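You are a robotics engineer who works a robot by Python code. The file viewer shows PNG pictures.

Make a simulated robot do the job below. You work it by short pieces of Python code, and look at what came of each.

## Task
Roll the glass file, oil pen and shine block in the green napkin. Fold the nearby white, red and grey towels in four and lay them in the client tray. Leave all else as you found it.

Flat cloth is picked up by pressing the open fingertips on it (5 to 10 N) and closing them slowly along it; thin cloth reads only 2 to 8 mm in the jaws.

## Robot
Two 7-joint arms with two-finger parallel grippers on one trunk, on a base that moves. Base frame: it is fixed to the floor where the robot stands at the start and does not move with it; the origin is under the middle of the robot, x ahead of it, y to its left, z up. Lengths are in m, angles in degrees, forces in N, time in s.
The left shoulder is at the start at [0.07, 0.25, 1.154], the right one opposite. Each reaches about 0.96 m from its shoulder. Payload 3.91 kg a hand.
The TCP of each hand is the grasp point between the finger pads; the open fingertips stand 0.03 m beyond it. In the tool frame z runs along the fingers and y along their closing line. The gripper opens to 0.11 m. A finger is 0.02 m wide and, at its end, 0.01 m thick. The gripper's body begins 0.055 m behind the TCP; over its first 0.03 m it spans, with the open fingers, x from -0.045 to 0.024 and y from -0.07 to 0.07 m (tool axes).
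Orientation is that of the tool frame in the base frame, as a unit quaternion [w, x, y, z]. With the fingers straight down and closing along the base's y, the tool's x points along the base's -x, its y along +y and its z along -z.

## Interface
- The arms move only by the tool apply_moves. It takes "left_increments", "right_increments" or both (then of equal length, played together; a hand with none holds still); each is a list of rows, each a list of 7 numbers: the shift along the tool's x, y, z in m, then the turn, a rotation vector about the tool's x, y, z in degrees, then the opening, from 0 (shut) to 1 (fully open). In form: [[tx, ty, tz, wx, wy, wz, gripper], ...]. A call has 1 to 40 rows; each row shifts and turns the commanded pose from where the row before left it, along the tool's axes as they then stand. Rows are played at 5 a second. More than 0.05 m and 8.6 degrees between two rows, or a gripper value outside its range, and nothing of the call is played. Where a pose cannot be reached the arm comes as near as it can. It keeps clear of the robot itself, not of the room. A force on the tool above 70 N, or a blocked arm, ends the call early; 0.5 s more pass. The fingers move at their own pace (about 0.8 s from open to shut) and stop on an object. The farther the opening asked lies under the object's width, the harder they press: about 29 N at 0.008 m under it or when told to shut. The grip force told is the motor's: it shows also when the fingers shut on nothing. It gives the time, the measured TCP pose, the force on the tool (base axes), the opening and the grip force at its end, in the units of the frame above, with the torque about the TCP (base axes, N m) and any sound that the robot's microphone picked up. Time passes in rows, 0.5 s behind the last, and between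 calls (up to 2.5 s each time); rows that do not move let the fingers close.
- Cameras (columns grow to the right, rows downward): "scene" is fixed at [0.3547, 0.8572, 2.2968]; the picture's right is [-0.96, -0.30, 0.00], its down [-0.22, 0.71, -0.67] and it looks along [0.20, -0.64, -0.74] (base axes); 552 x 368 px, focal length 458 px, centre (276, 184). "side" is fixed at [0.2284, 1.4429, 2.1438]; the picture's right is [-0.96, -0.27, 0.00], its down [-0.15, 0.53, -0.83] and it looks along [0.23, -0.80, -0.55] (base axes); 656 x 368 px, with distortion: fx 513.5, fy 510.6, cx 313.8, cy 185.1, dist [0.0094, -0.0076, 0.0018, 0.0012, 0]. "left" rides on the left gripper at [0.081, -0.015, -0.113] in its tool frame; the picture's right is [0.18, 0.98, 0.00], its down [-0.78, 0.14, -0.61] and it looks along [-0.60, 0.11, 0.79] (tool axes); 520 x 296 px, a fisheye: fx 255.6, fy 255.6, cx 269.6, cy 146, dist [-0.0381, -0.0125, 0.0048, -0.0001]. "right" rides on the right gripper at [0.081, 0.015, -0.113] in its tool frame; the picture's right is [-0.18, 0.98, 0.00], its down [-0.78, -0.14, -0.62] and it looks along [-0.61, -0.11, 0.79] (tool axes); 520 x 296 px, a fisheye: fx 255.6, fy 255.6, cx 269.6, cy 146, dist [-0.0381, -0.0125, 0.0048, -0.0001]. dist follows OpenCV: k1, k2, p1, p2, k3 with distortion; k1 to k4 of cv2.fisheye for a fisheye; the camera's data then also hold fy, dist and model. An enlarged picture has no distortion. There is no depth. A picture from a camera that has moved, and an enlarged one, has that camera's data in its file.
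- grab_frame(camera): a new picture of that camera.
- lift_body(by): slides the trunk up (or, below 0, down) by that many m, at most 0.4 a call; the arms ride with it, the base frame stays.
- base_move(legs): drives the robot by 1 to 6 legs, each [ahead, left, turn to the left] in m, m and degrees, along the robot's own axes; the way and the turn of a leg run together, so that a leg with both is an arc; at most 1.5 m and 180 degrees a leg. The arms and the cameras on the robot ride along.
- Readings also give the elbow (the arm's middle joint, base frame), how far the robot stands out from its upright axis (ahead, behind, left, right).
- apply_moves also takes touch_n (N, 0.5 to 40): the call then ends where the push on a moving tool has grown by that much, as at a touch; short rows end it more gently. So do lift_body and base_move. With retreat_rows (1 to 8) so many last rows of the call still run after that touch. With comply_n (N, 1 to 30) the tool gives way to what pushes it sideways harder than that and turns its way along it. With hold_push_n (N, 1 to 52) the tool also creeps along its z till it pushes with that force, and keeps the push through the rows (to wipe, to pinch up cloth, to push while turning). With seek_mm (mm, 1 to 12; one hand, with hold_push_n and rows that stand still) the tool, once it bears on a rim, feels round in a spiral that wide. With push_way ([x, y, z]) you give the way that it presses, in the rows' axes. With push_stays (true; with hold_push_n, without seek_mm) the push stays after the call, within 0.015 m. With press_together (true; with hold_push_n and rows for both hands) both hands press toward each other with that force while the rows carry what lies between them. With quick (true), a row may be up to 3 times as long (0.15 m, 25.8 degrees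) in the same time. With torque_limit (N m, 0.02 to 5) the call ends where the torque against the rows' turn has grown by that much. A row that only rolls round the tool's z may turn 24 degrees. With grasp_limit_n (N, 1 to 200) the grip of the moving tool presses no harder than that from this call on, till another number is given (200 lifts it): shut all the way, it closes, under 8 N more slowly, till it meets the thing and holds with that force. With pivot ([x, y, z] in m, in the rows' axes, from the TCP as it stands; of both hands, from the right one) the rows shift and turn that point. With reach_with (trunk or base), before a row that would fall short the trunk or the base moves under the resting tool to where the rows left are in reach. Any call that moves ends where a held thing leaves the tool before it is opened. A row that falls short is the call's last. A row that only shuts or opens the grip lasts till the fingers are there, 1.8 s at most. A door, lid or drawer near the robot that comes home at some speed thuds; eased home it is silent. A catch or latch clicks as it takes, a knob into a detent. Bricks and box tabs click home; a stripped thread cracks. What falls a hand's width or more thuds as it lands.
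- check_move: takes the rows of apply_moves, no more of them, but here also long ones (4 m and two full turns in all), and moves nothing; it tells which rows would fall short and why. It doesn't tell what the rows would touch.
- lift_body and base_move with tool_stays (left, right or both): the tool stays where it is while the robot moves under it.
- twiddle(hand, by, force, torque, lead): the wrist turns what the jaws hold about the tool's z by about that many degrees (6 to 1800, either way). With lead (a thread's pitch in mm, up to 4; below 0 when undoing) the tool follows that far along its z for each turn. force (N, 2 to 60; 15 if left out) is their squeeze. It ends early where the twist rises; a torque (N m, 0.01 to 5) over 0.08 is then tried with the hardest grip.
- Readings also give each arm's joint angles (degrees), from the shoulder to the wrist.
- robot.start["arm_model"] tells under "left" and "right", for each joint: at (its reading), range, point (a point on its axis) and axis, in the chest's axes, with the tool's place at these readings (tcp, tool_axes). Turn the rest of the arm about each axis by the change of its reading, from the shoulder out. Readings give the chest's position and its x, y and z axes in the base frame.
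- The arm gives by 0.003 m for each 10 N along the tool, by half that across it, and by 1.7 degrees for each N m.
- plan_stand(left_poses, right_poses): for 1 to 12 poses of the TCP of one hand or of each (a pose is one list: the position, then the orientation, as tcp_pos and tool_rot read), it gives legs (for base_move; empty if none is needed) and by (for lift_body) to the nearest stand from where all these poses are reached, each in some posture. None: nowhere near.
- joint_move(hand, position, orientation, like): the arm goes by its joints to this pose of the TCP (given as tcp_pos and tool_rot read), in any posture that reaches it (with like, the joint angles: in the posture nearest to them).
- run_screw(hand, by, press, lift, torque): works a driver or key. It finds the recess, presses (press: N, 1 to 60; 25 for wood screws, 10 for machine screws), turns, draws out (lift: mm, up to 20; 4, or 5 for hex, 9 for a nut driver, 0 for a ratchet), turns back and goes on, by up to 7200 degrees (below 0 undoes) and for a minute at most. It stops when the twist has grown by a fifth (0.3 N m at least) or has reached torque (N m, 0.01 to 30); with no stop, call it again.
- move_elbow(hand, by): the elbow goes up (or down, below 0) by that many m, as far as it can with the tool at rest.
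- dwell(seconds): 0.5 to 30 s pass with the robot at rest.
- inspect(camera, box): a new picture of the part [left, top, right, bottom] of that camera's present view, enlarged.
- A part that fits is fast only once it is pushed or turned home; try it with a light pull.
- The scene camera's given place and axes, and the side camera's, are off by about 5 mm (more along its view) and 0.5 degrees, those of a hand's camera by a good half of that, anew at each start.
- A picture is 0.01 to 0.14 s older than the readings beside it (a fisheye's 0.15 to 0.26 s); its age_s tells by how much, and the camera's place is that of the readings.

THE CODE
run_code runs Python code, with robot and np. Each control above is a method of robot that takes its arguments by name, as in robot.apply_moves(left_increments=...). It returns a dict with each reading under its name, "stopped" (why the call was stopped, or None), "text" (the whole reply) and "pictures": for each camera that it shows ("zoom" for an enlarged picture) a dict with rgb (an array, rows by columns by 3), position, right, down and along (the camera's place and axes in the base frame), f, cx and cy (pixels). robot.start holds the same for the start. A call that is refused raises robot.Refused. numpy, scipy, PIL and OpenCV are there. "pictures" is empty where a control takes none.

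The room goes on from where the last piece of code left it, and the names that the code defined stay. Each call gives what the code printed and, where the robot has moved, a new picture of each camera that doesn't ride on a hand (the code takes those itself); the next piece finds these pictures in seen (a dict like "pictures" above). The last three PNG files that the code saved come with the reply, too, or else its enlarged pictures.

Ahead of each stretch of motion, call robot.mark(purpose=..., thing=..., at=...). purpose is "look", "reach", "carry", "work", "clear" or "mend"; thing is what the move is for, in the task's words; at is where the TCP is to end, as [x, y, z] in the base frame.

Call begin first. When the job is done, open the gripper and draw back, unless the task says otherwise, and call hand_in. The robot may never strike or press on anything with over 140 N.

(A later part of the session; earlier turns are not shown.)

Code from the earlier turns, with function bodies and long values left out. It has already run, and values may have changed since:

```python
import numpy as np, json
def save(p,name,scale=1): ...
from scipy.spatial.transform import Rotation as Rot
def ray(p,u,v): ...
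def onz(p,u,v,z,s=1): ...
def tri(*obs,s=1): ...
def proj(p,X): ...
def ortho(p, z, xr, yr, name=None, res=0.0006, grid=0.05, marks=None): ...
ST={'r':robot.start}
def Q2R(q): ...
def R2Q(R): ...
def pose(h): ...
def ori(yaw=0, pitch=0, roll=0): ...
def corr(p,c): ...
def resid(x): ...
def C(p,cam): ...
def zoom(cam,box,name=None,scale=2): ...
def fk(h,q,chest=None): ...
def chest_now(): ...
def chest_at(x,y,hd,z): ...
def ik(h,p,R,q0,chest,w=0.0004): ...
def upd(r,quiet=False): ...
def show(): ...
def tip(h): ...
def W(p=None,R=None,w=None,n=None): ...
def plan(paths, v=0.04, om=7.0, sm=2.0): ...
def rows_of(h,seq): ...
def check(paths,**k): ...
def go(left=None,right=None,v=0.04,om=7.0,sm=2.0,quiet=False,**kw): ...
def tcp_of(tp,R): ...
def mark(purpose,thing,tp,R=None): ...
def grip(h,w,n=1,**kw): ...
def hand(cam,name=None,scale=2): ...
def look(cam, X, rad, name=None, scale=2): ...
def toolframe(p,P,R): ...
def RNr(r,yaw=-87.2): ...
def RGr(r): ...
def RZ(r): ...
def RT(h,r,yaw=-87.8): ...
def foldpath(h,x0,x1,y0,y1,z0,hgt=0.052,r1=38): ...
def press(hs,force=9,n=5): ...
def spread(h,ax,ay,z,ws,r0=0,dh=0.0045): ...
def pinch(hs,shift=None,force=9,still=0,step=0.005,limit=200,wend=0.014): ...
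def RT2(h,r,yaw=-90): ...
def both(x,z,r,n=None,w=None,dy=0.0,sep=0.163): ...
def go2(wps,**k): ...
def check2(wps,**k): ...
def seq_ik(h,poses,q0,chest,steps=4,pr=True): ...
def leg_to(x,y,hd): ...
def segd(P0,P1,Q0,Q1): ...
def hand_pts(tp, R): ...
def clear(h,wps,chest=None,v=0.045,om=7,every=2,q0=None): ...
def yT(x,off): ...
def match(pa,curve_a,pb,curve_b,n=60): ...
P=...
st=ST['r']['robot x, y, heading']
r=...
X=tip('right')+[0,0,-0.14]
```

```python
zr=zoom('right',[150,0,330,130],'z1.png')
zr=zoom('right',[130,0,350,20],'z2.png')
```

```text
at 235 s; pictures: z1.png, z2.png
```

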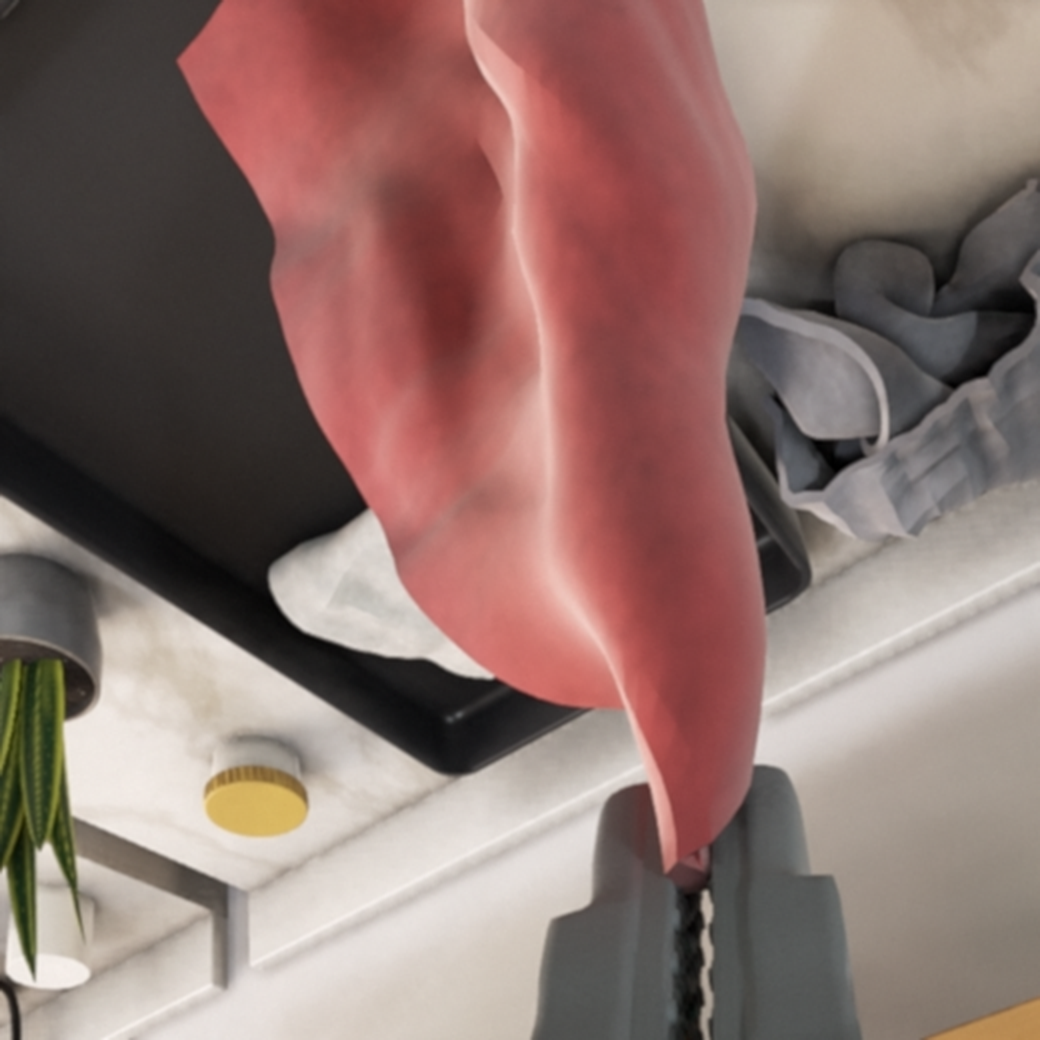

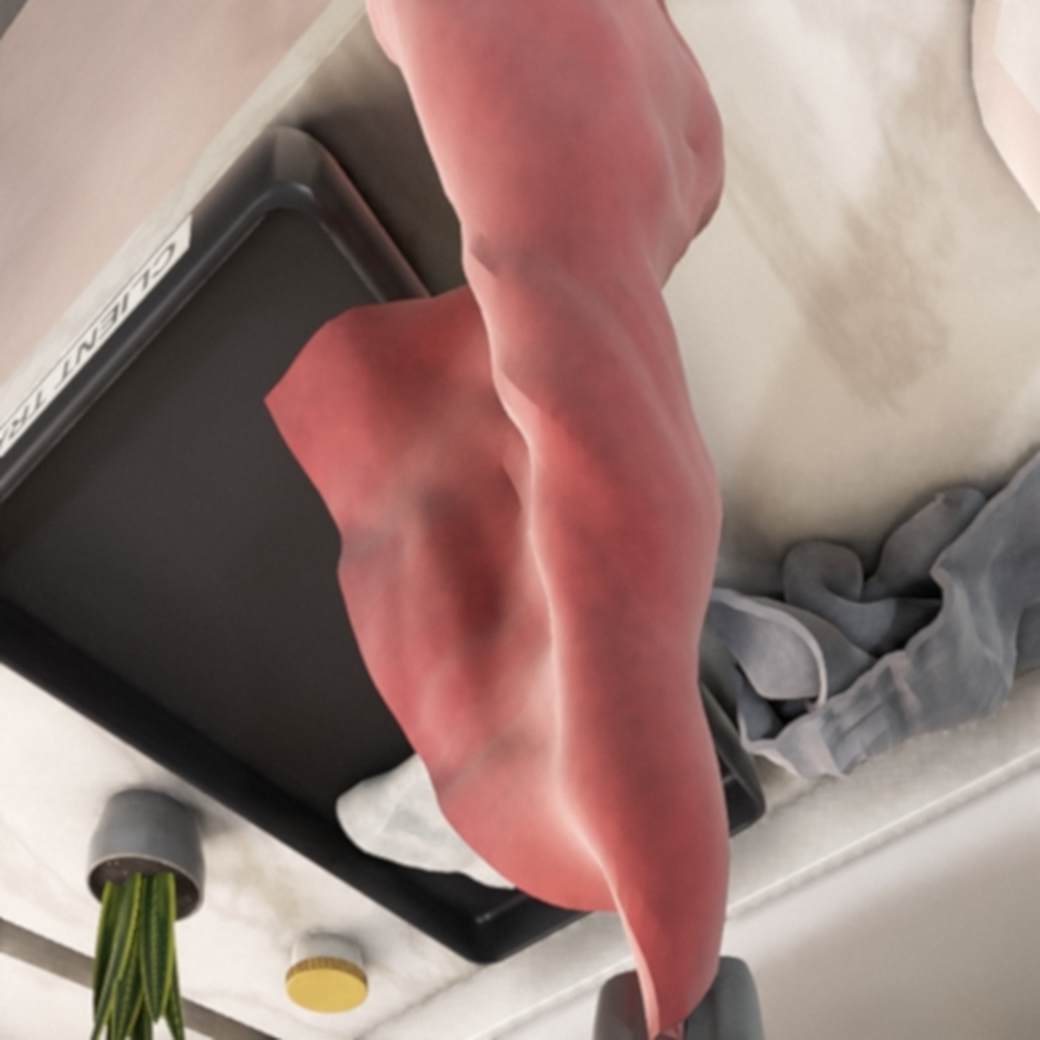

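```python
Rr=[W((0.51,-0.05,1.19),ori(-35,22,14)),W((0.455,0.10,1.18),ori(-60,6,16)),W((0.46,0.27,1.165),ori(-88,-4,8))]
L=[W((0.25,0.80,1.04),ori(-55,52,0),0.07),W((0.30,0.64,1.02),ori(-58,63,0),0.06),W((0.345,0.47,1.0),ori(-60,72,0),0.05)]
clear('right',Rr,every=1,v=0.035);clear('left',L);c=check({'right':Rr,'left':L},v=0.035)
if 'every row' in c['text']:
    mark('carry','red towel',Rr[-1]['p'],Rr[-1]['R'])
    r=go(left=L,right=Rr,v=0.035,sm=3)
    X=tip('right')+[0,0,-0.15]
    zs=look('scene',X,0.16,'z1.png');zd=look('side',X,0.16,'z2.png');zl=look('left',X,0.16,'z3.png')
```

```text
end q [114.  61. -83. 126. -72. 101.   1.] joint margin 2.0
   nozzle (np.float64(0.122), 'hand', 6, array([ 0.273, -0.243,  1.183]))
   lotion (np.float64(0.209), 'hand', 0, array([ 0.253, -0.251,  1.172]))
   shelf (np.float64(0.116), 'hand', 0, array([ 0.253, -0.251,  1.172]))
   plant (np.float64(0.319), 'hand', 0, array([ 0.253, -0.251,  1.172]))
end q [ 70.  49. -90. 130.  81. -15. -11.] joint margin 13.0
   nozzle (np.float64(0.439), 'hand', 12, array([0.024, 0.951, 1.093]))
   lotion (np.float64(0.439), 'hand', 12, array([0.024, 0.951, 1.093]))
   shelf (np.float64(0.399), 'hand', 12, array([0.024, 0.951, 1.093]))
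   plant (np.float64(0.897), 'hand', 12, array([0.024, 0.951, 1.093]))
16 rows: every row is in reach
t 239.8 stopped None base [-0.0489, 0.3225, 24.9] chest z 1.1904
left tip [0.3449 0.4707 1.0006] z [ 0.48 -0.82 -0.31] y [0.86 0.5  0.  ] F [0.1, 0.3, 0.2] w 0.0497 gf 0.0 q [75.3, 48.6, -96.2, 131.1, 74.5, -11.7, -3.6] elb [0.031, 0.9551, 1.1182]
right tip [0.4596 0.2694 1.1663] z [ 0.14  0.08 -0.99] y [0.99 0.03 0.14] F [0.1, 0.1, -0.3] w 0.0035 gf 5.3 q [115.6, 62.1, -84.1, 126.9, -71.2, 100.5, 0.2] elb [0.433, -0.106, 1.2811]
  > left joints allow a turn about the tool's z of: [340.0, -190.0]
  > right joints allow a turn about the tool's z of: [170.0, -170.0]
at 242 s; pictures: scene, side, z1.png, z2.png, z3.png
```

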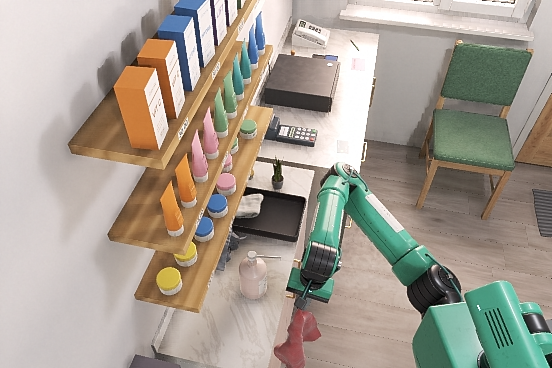

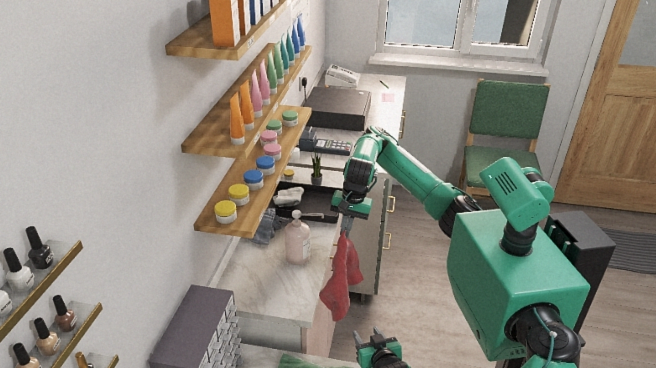

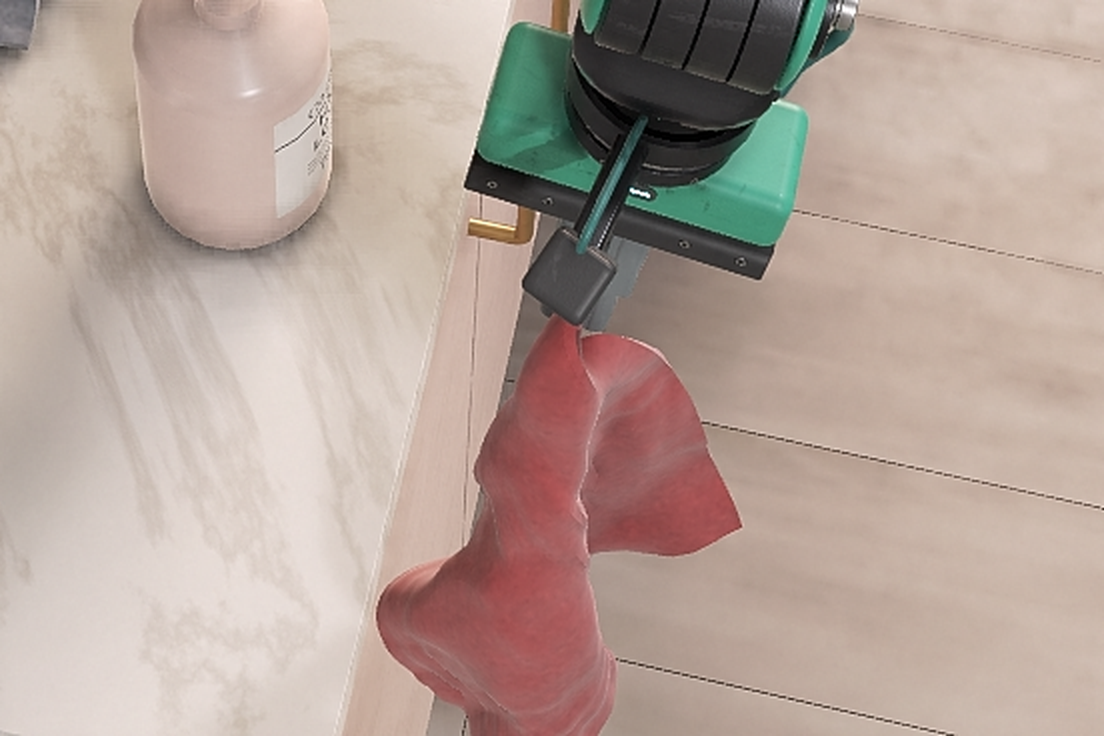

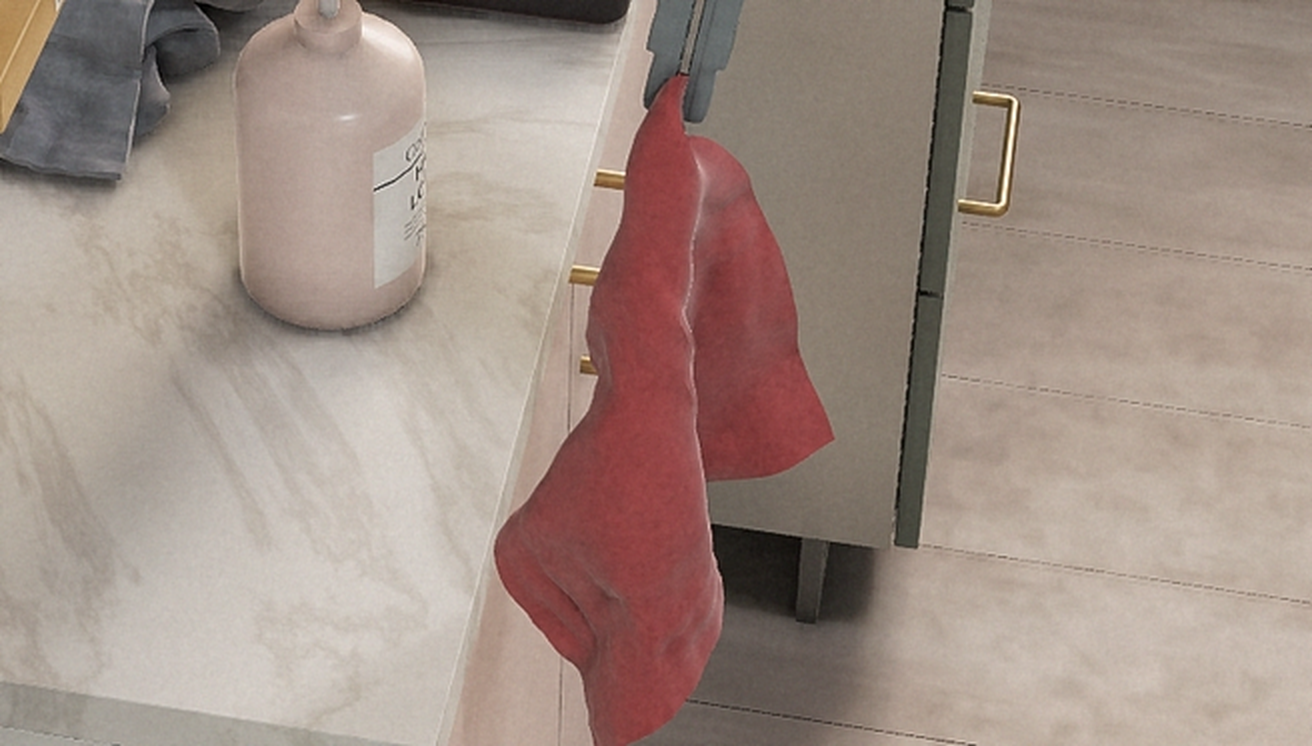

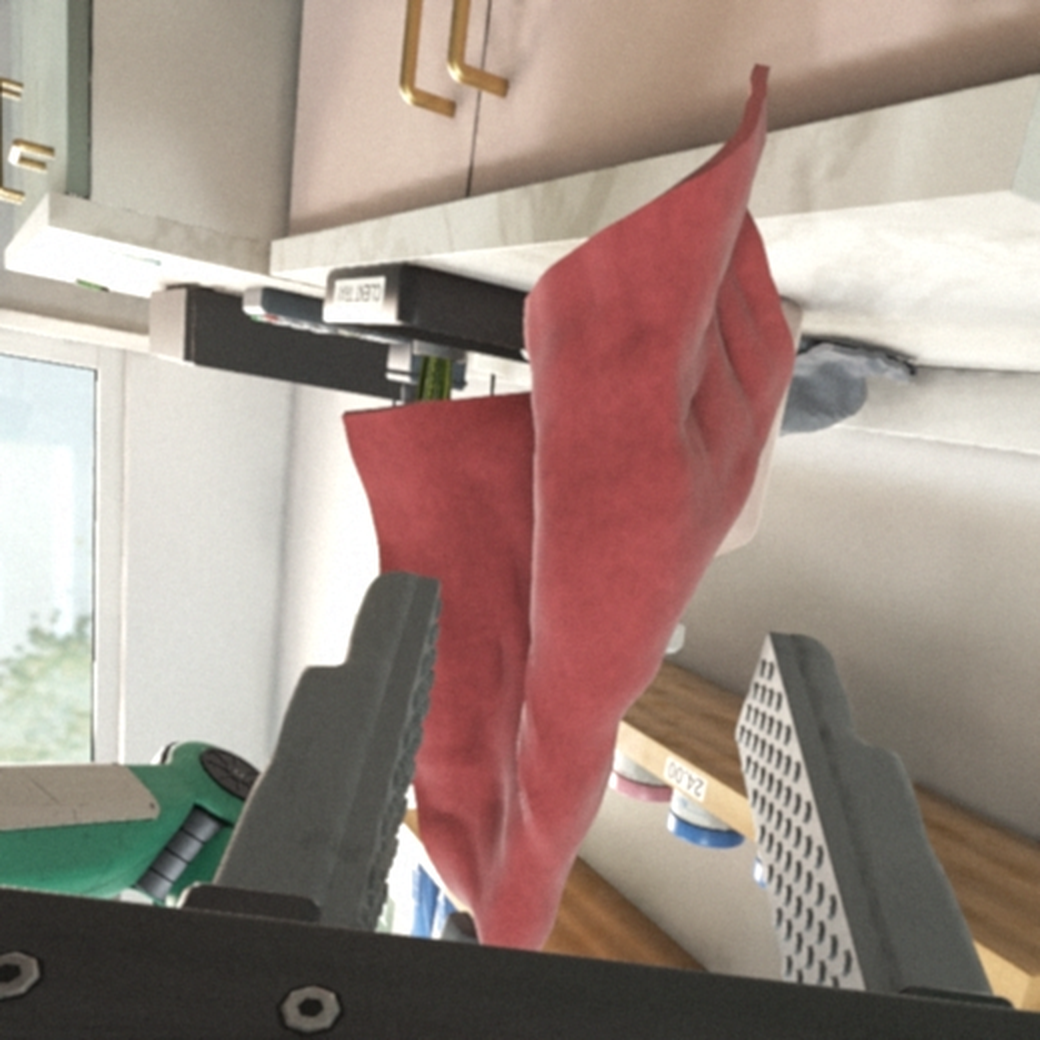

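```python
B=tri((zs,742,527),(zd,833,438),(zl,345,413),s=2);print('B',B,B[0]-tip('right'))
print('B ds',tri((zd,833,438),(zl,345,413),s=2),tri((zs,742,527),(zl,345,413),s=2))
print('low edge');e=match(zl,[(400,405),(460,398),(525,393)],zd,[(833,438),(810,456),(775,475),(740,480),(708,480)])
print('up edge');e=match(zl,[(358,462),(375,515),(380,570)],zd,[(833,438),(815,395),(798,350),(792,290),(775,240),(750,180)])
zb=look('side',(0.47,0.29,0.92),0.08,'z1.png')
zr=zoom('right',[130,0,400,60],'z2.png')
```

```text
B (array([0.385 , 0.249 , 0.9788]), [0.0023, 0.0019, 0.0012]) [-0.0746 -0.0204 -0.1875]
B ds (array([0.3868, 0.2465, 0.9782]), [0.0002, 0.0002]) (array([0.3841, 0.25  , 0.9782]), [0.0014, 0.0014])
low edge
(400, 405) [795. 464.] (array([0.4002, 0.2607, 0.9724]), [0.0, 0.0])
(460, 398) [752. 478.] (array([0.4175, 0.2688, 0.9669]), [0.0001, 0.0001])
(525, 393) [708. 480.] (array([0.438 , 0.2719, 0.9621]), [0.0021, 0.0021])
up edge
(358, 462) [819. 404.] (array([0.3944, 0.2433, 0.9936]), [0.0, 0.0])
(375, 515) [761. 206.] (array([0.4401, 0.1541, 1.0216]), [0.0, 0.0])
(380, 570) [802. 361.] (array([0.4012, 0.2557, 1.0283]), [0.0, 0.0])
at 244 s; pictures: z1.png, z2.png
```

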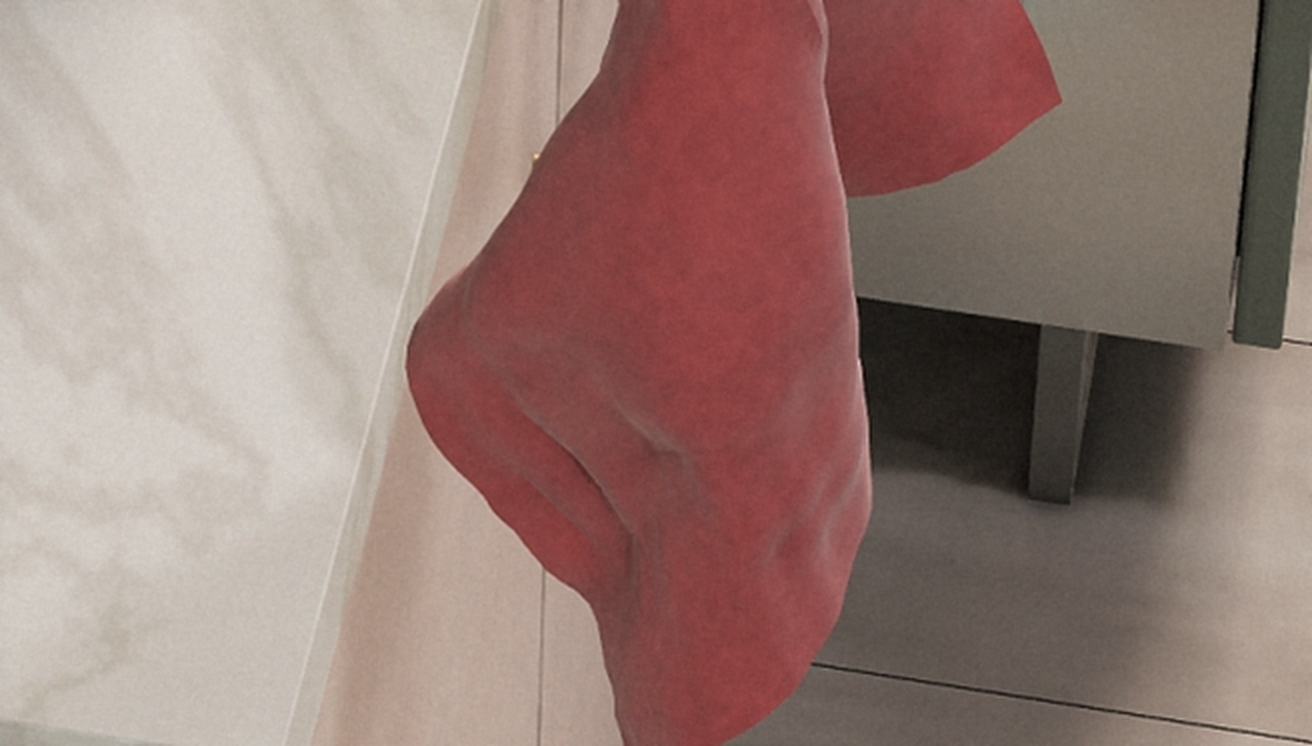

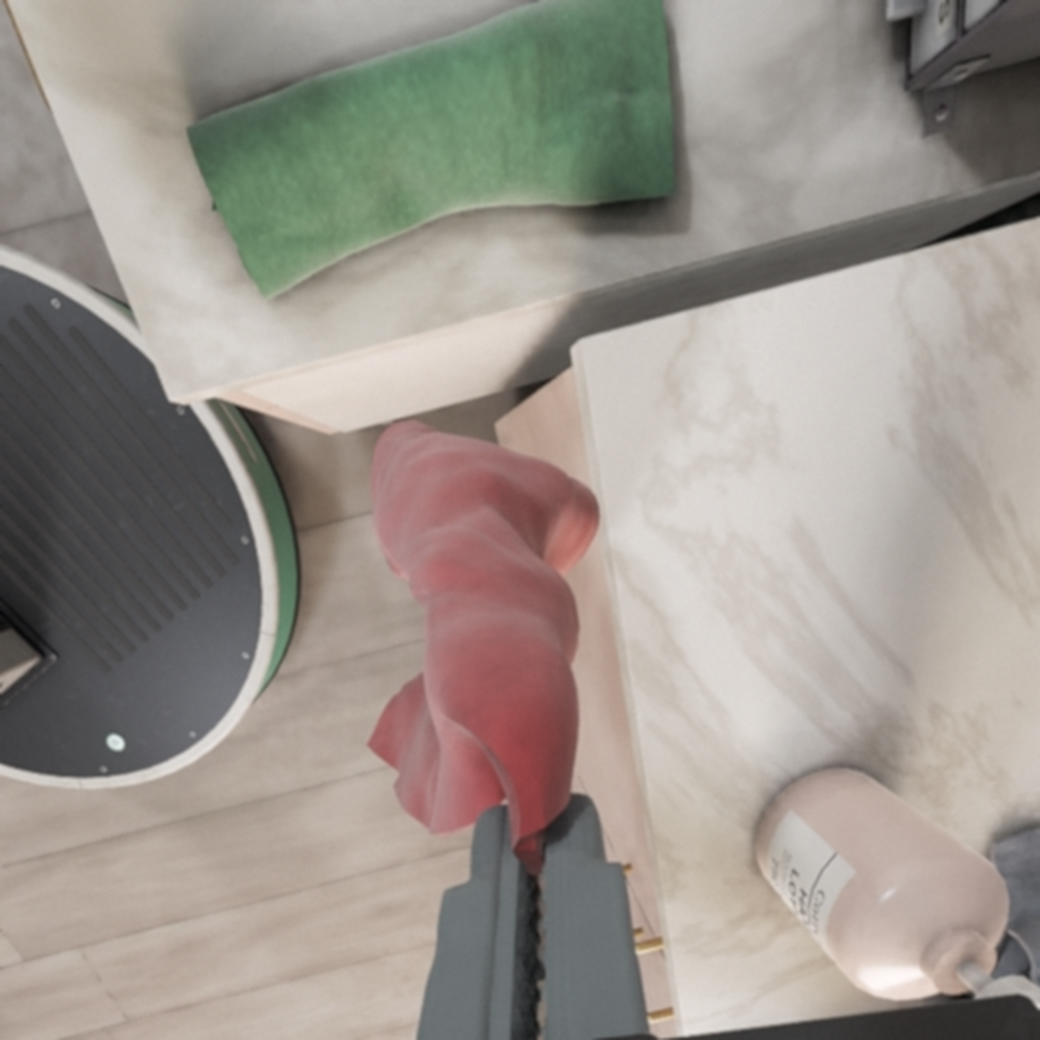

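```python
def lean(yaw,v):
    # tool with this yaw, then tipped so that the fingers point along v
    v=np.array(v,float);v/=np.linalg.norm(v);a=np.cross([0,0,-1],v);s=np.linalg.norm(a)
    return (Rot.from_rotvec(a/s*np.arctan2(s,-v[2])) if s>1e-9 else Rot.identity())*ori(yaw)
print(tri((zl,762,68),(zr,410,422),s=2))
Rr=[W((0.465,0.275,1.165),lean(-172,(0.06,0.13,-1)))]
L=[W((0.385,0.42,0.995),ori(-66,72,0),0.04)]
seq_ik('left',[('now',tip('left'),pose('left')[1]),('pre',L[0]['p'],L[0]['R']),('g',(0.43,0.32,0.985),ori(-66,72,0)),('up1',(0.45,0.42,1.02),ori(-75,50,0)),('up2',(0.46,0.60,1.08),ori(-88,20,0))],ST['r']['left_joint angles'],chest_now())
c=check({'right':Rr,'left':L},om=7)
if 'every row' in c['text']:
    mark('reach','red towel',L[-1]['p'],L[-1]['R'])
    r=go(left=L,right=Rr,om=7,sm=3)
    X=tip('right')+[-0.03,0.05,-0.18]
    zs=look('scene',X,0.09,'z1.png');zd=look('side',X,0.09,'z2.png');zl=look('left',X,0.10,'z3.png')
```

```text
(array([0.4439, 0.36  , 0.8764]), [0.0008, 0.0008])
  now        [ 76  49 -97 131  76 -11  -5] 0.0 0.0 [0.033 0.955 1.121]
  pre        [ 75  37 -95 122  96 -13 -25] 0.0 0.0 [0.102 0.921 1.106]
  g          [ 68  21 -89 112  68 -20   0] 0.0 0.0 [0.178 0.842 1.049]
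  up1        [ 81  25 -83 106 103 -48 -27] 0.0 0.0 [0.177 0.873 1.134]
  up2        [ 97  29 -85  92 111 -84 -49] 0.0 0.0 [0.16  0.89  1.236]
15 rows: every row is in reach
t 248.1 stopped None base [-0.049, 0.3225, 24.9] chest z 1.1899
left tip [0.3851 0.4194 0.995 ] z [ 0.38 -0.87 -0.31] y [ 0.92  0.4  -0.  ] F [0.6, 0.5, 0.0] w 0.0407 gf 0.0 q [76.7, 37.3, -96.4, 121.9, 96.9, -12.4, -24.9] elb [0.103, 0.922, 1.112]
right tip [0.4653 0.2747 1.1644] z [ 0.06  0.12 -0.99] y [ 0.14 -0.98 -0.11] F [0.1, 0.0, -0.3] w 0.0035 gf 4.6 q [120.1, 62.6, -91.0, 123.9, -67.3, 96.1, 81.1] elb [0.4251, -0.1109, 1.291]
  > left joints allow a turn about the tool's z of: [150.0, -250.0]
  > right joints allow a turn about the tool's z of: [90.0, -260.0]
at 249 s; pictures: scene, side, z1.png, z2.png, z3.png
```

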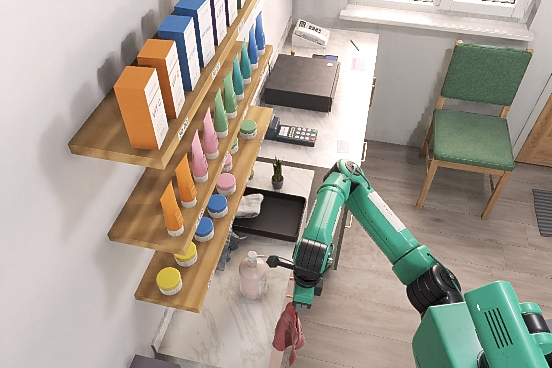

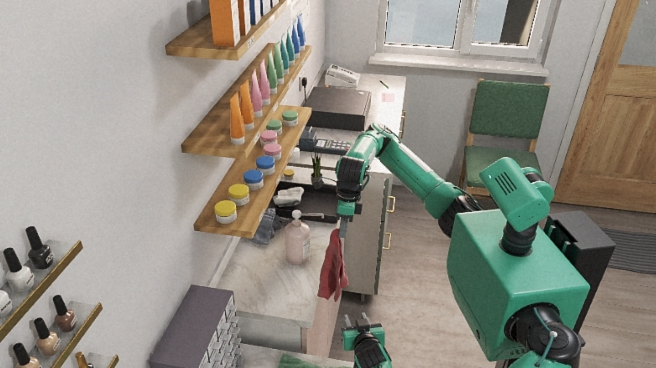

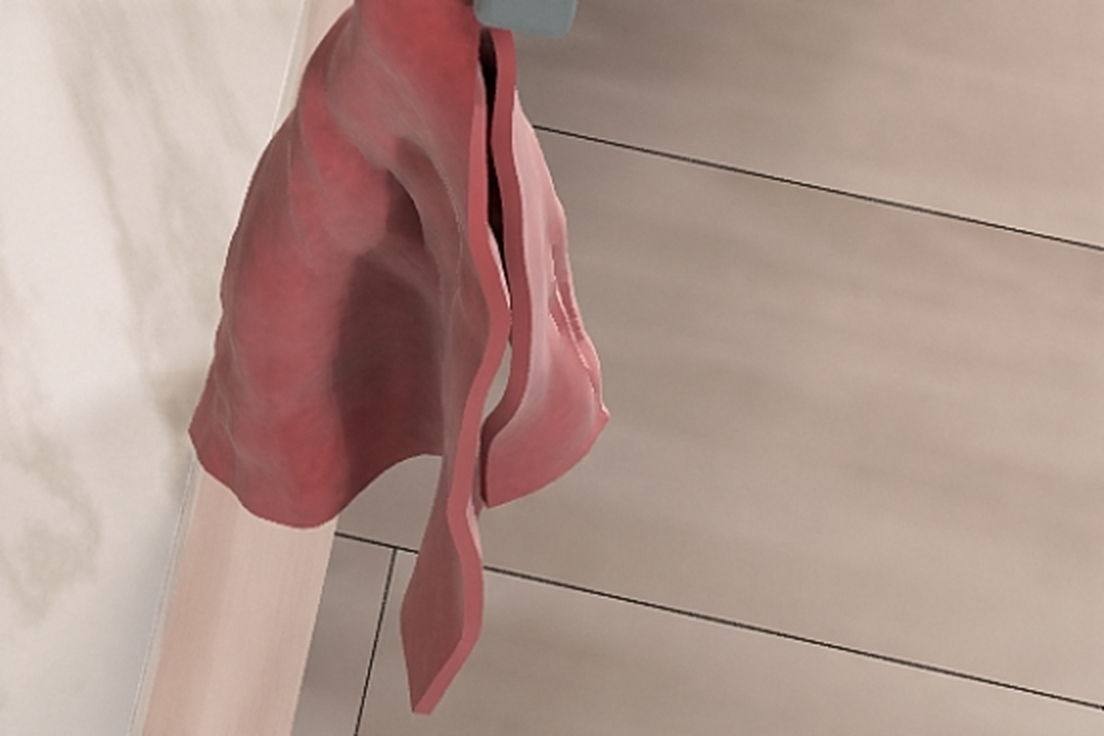

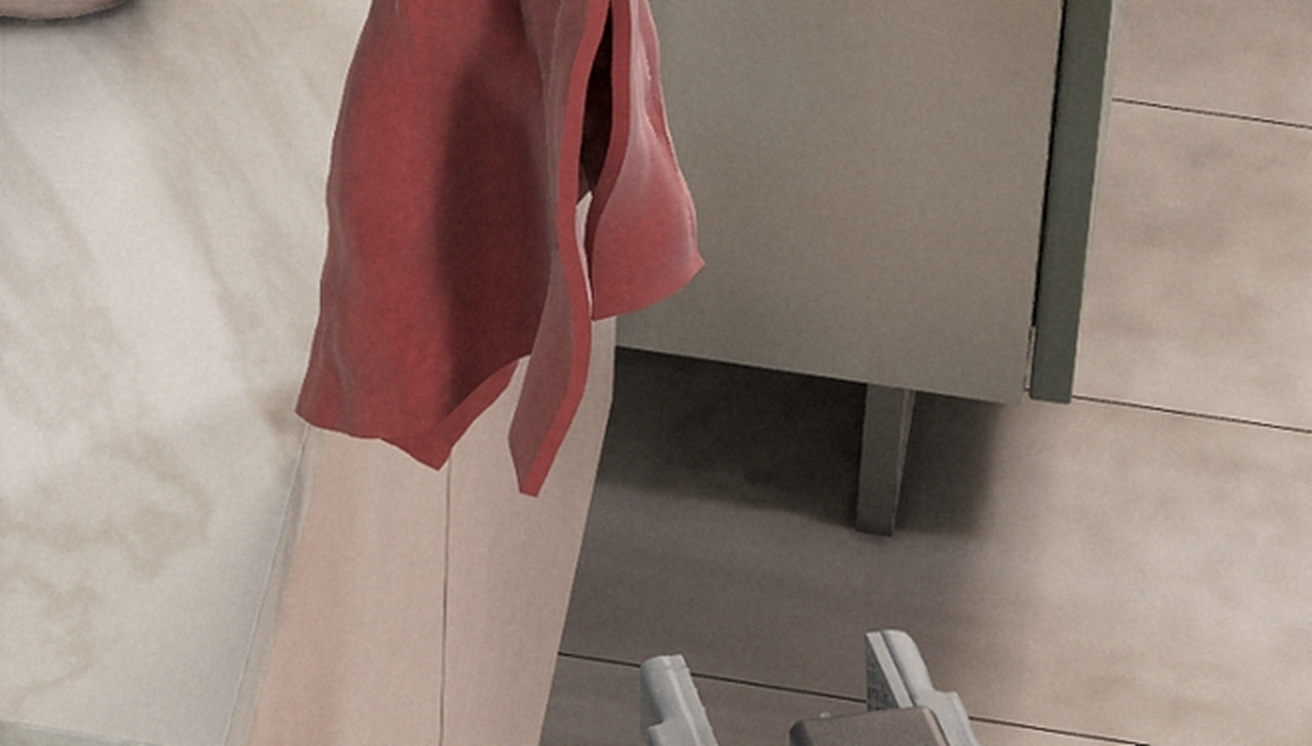

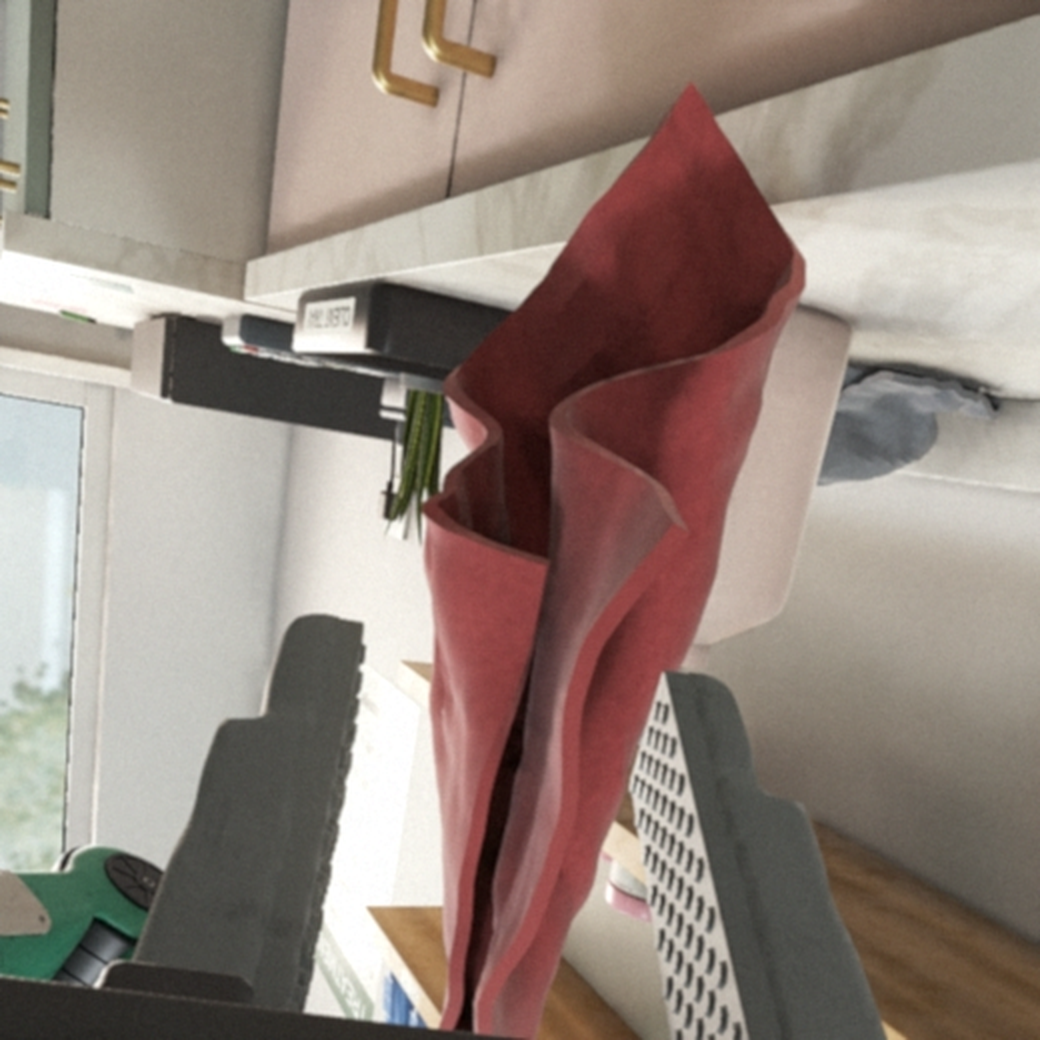

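```python
Bc=tri((zs,420,712),(zd,528,495),(zl,682,525),s=2);print('flag',Bc,Bc[0]-tip('right'))
print(tri((zd,528,495),(zl,682,525),s=2),tri((zs,420,712),(zl,682,525),s=2))
print('other',tri((zs,487,505),(zd,593,318),(zl,545,562),s=2))
print('bottom',tri((zd,438,468),(zl,692,85),s=2))
print('low edge');e=match(zl,[(665,495),(640,472),(600,448)],zd,[(520,492),(510,440),(520,400),(532,355)])
print('up edge');e=match(zl,[(650,565),(610,625),(575,700)],zd,[(535,495),(555,450),(578,395),(582,330),(570,220),(575,100)])
p,R=pose('left');t=tip('left');print('in left tool',R.inv().apply(Bc[0]-t))
zg=look('side',tip('right')+[0,0,-0.03],0.06,'z1.png')
zr=zoom('right',[180,0,350,130],'z2.png')
```

```text
flag (array([0.4588, 0.356 , 0.9705]), [0.0006, 0.002, 0.002]) [-0.0065  0.0814 -0.1938]
(array([0.4582, 0.3568, 0.9707]), [0.0019, 0.0019]) (array([0.4584, 0.3553, 0.9713]), [0.0011, 0.0011])
other (array([0.4545, 0.3108, 0.9863]), [0.0016, 0.0016, 0.0027])
bottom (array([0.5048, 0.2537, 0.862 ]), [0.0017, 0.0017])
low edge
(665, 495) [517. 413.] (array([0.4693, 0.3295, 0.9666]), [0.0, 0.0])
(640, 472) [525. 383.] (array([0.4706, 0.3154, 0.9626]), [0.0001, 0.0001])
(600, 448) [532. 355.] (array([0.4703, 0.2997, 0.958 ]), [0.0024, 0.0024])
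up edge
(650, 565) [557. 445.] (array([0.4546, 0.3504, 0.9808]), [0.0, 0.0])
(610, 625) [578. 387.] (array([0.4512, 0.3448, 0.9954]), [0.0, 0.0])
(575, 700) [576. 271.] (array([0.4564, 0.3287, 1.0167]), [0.0, 0.0])
in left tool [-0.0036  0.042   0.0909]
at 249 s; pictures: z1.png, z2.png
```

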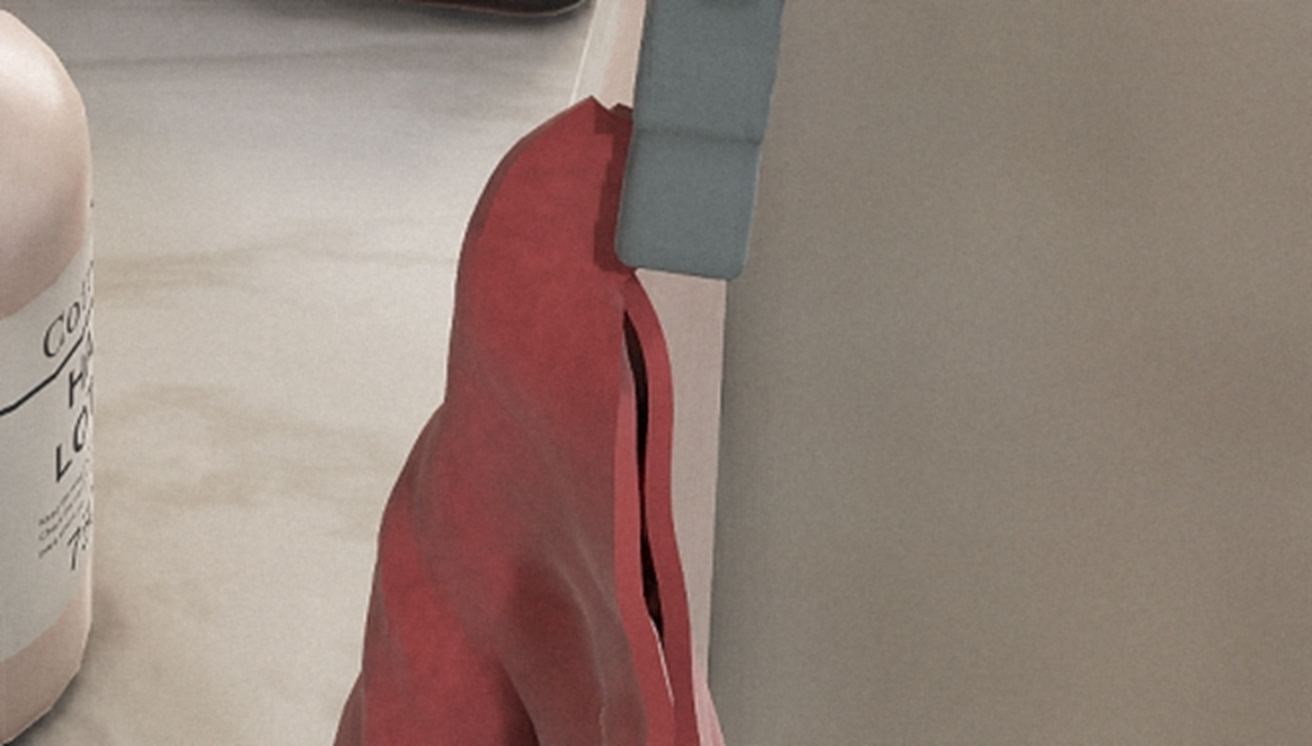

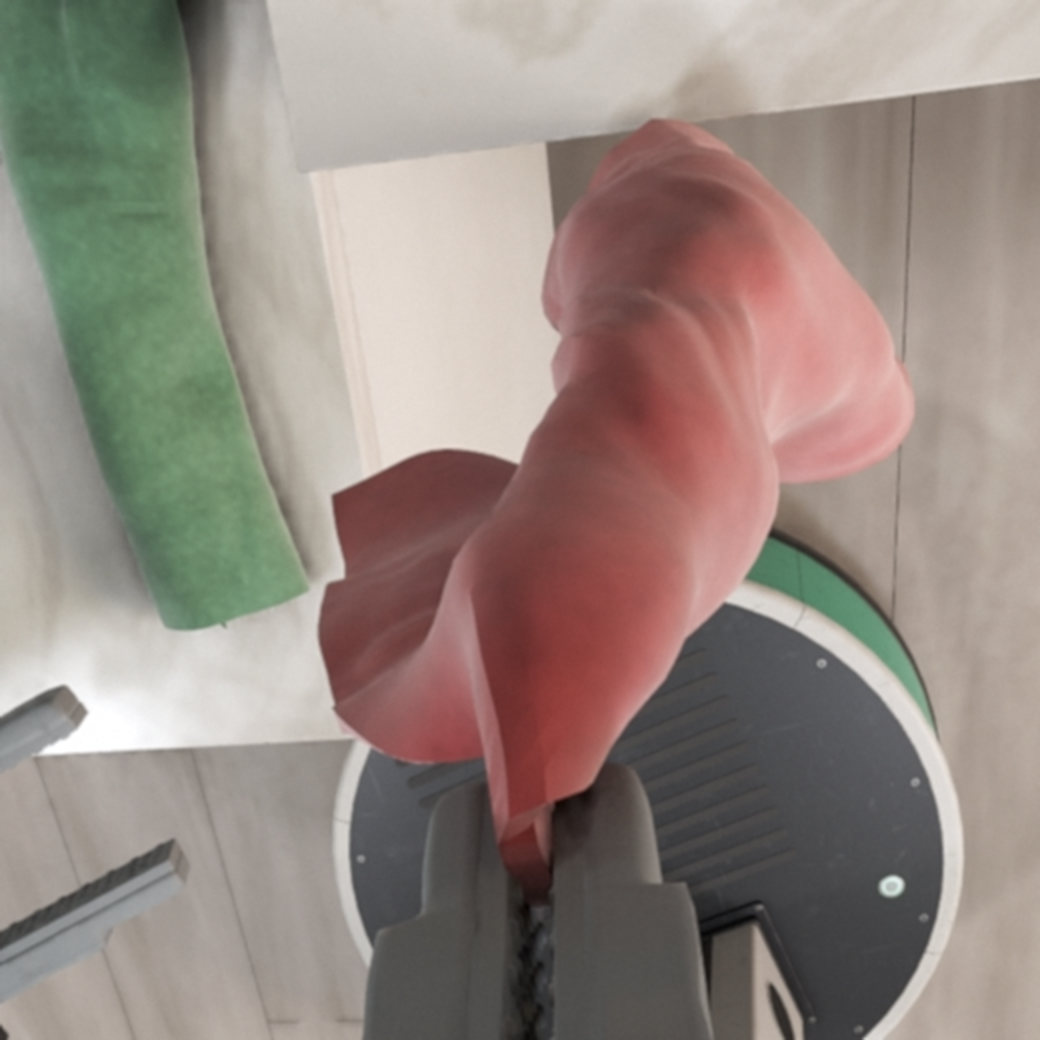

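```python
Rg=ori(-68,74,0);Cn=np.array([0.4585,0.3560,0.9706])
tg=Cn+Rg.apply([-0.008,-0.002,0.021]);print(tg)
L=[W(tg+Rg.apply([0,0,-0.05]),Rg,0.028,2.5),W(tg,n=2.5)]
mark('reach','red towel',tg,Rg)
r=go(left=L,sm=1.5,quiet=True)
zl=look('left',tg,0.05,'z1.png')
r=grip('left',0)
zl2=look('left',tg,0.05,'z2.png');zd=look('side',tg,0.06,'z3.png')
```

```text
[0.465  0.3345 0.9725]
t 252.2 stopped None base [-0.049, 0.3225, 24.9] chest z 1.1904
left tip [0.4651 0.335  0.9727] z [ 0.36 -0.89 -0.28] y [ 0.93  0.38 -0.  ] F [0.5, -0.1, -0.1] w 0.0029 gf 29.7 q [72.2, 20.2, -93.4, 105.1, 101.5, -13.3, -31.5] elb [0.1871, 0.8431, 1.0731]
right tip [0.4656 0.2741 1.1645] z [ 0.06  0.12 -0.99] y [ 0.14 -0.98 -0.11] F [0.1, 0.3, -0.3] w 0.0035 gf 4.6 q [120.1, 62.7, -91.0, 124.0, -67.3, 96.1, 81.0] elb [0.425, -0.1109, 1.292]
  > left joints allow a turn about the tool's z of: [140.0, -250.0]
at 253 s; pictures: scene, side, z1.png, z2.png, z3.png
```

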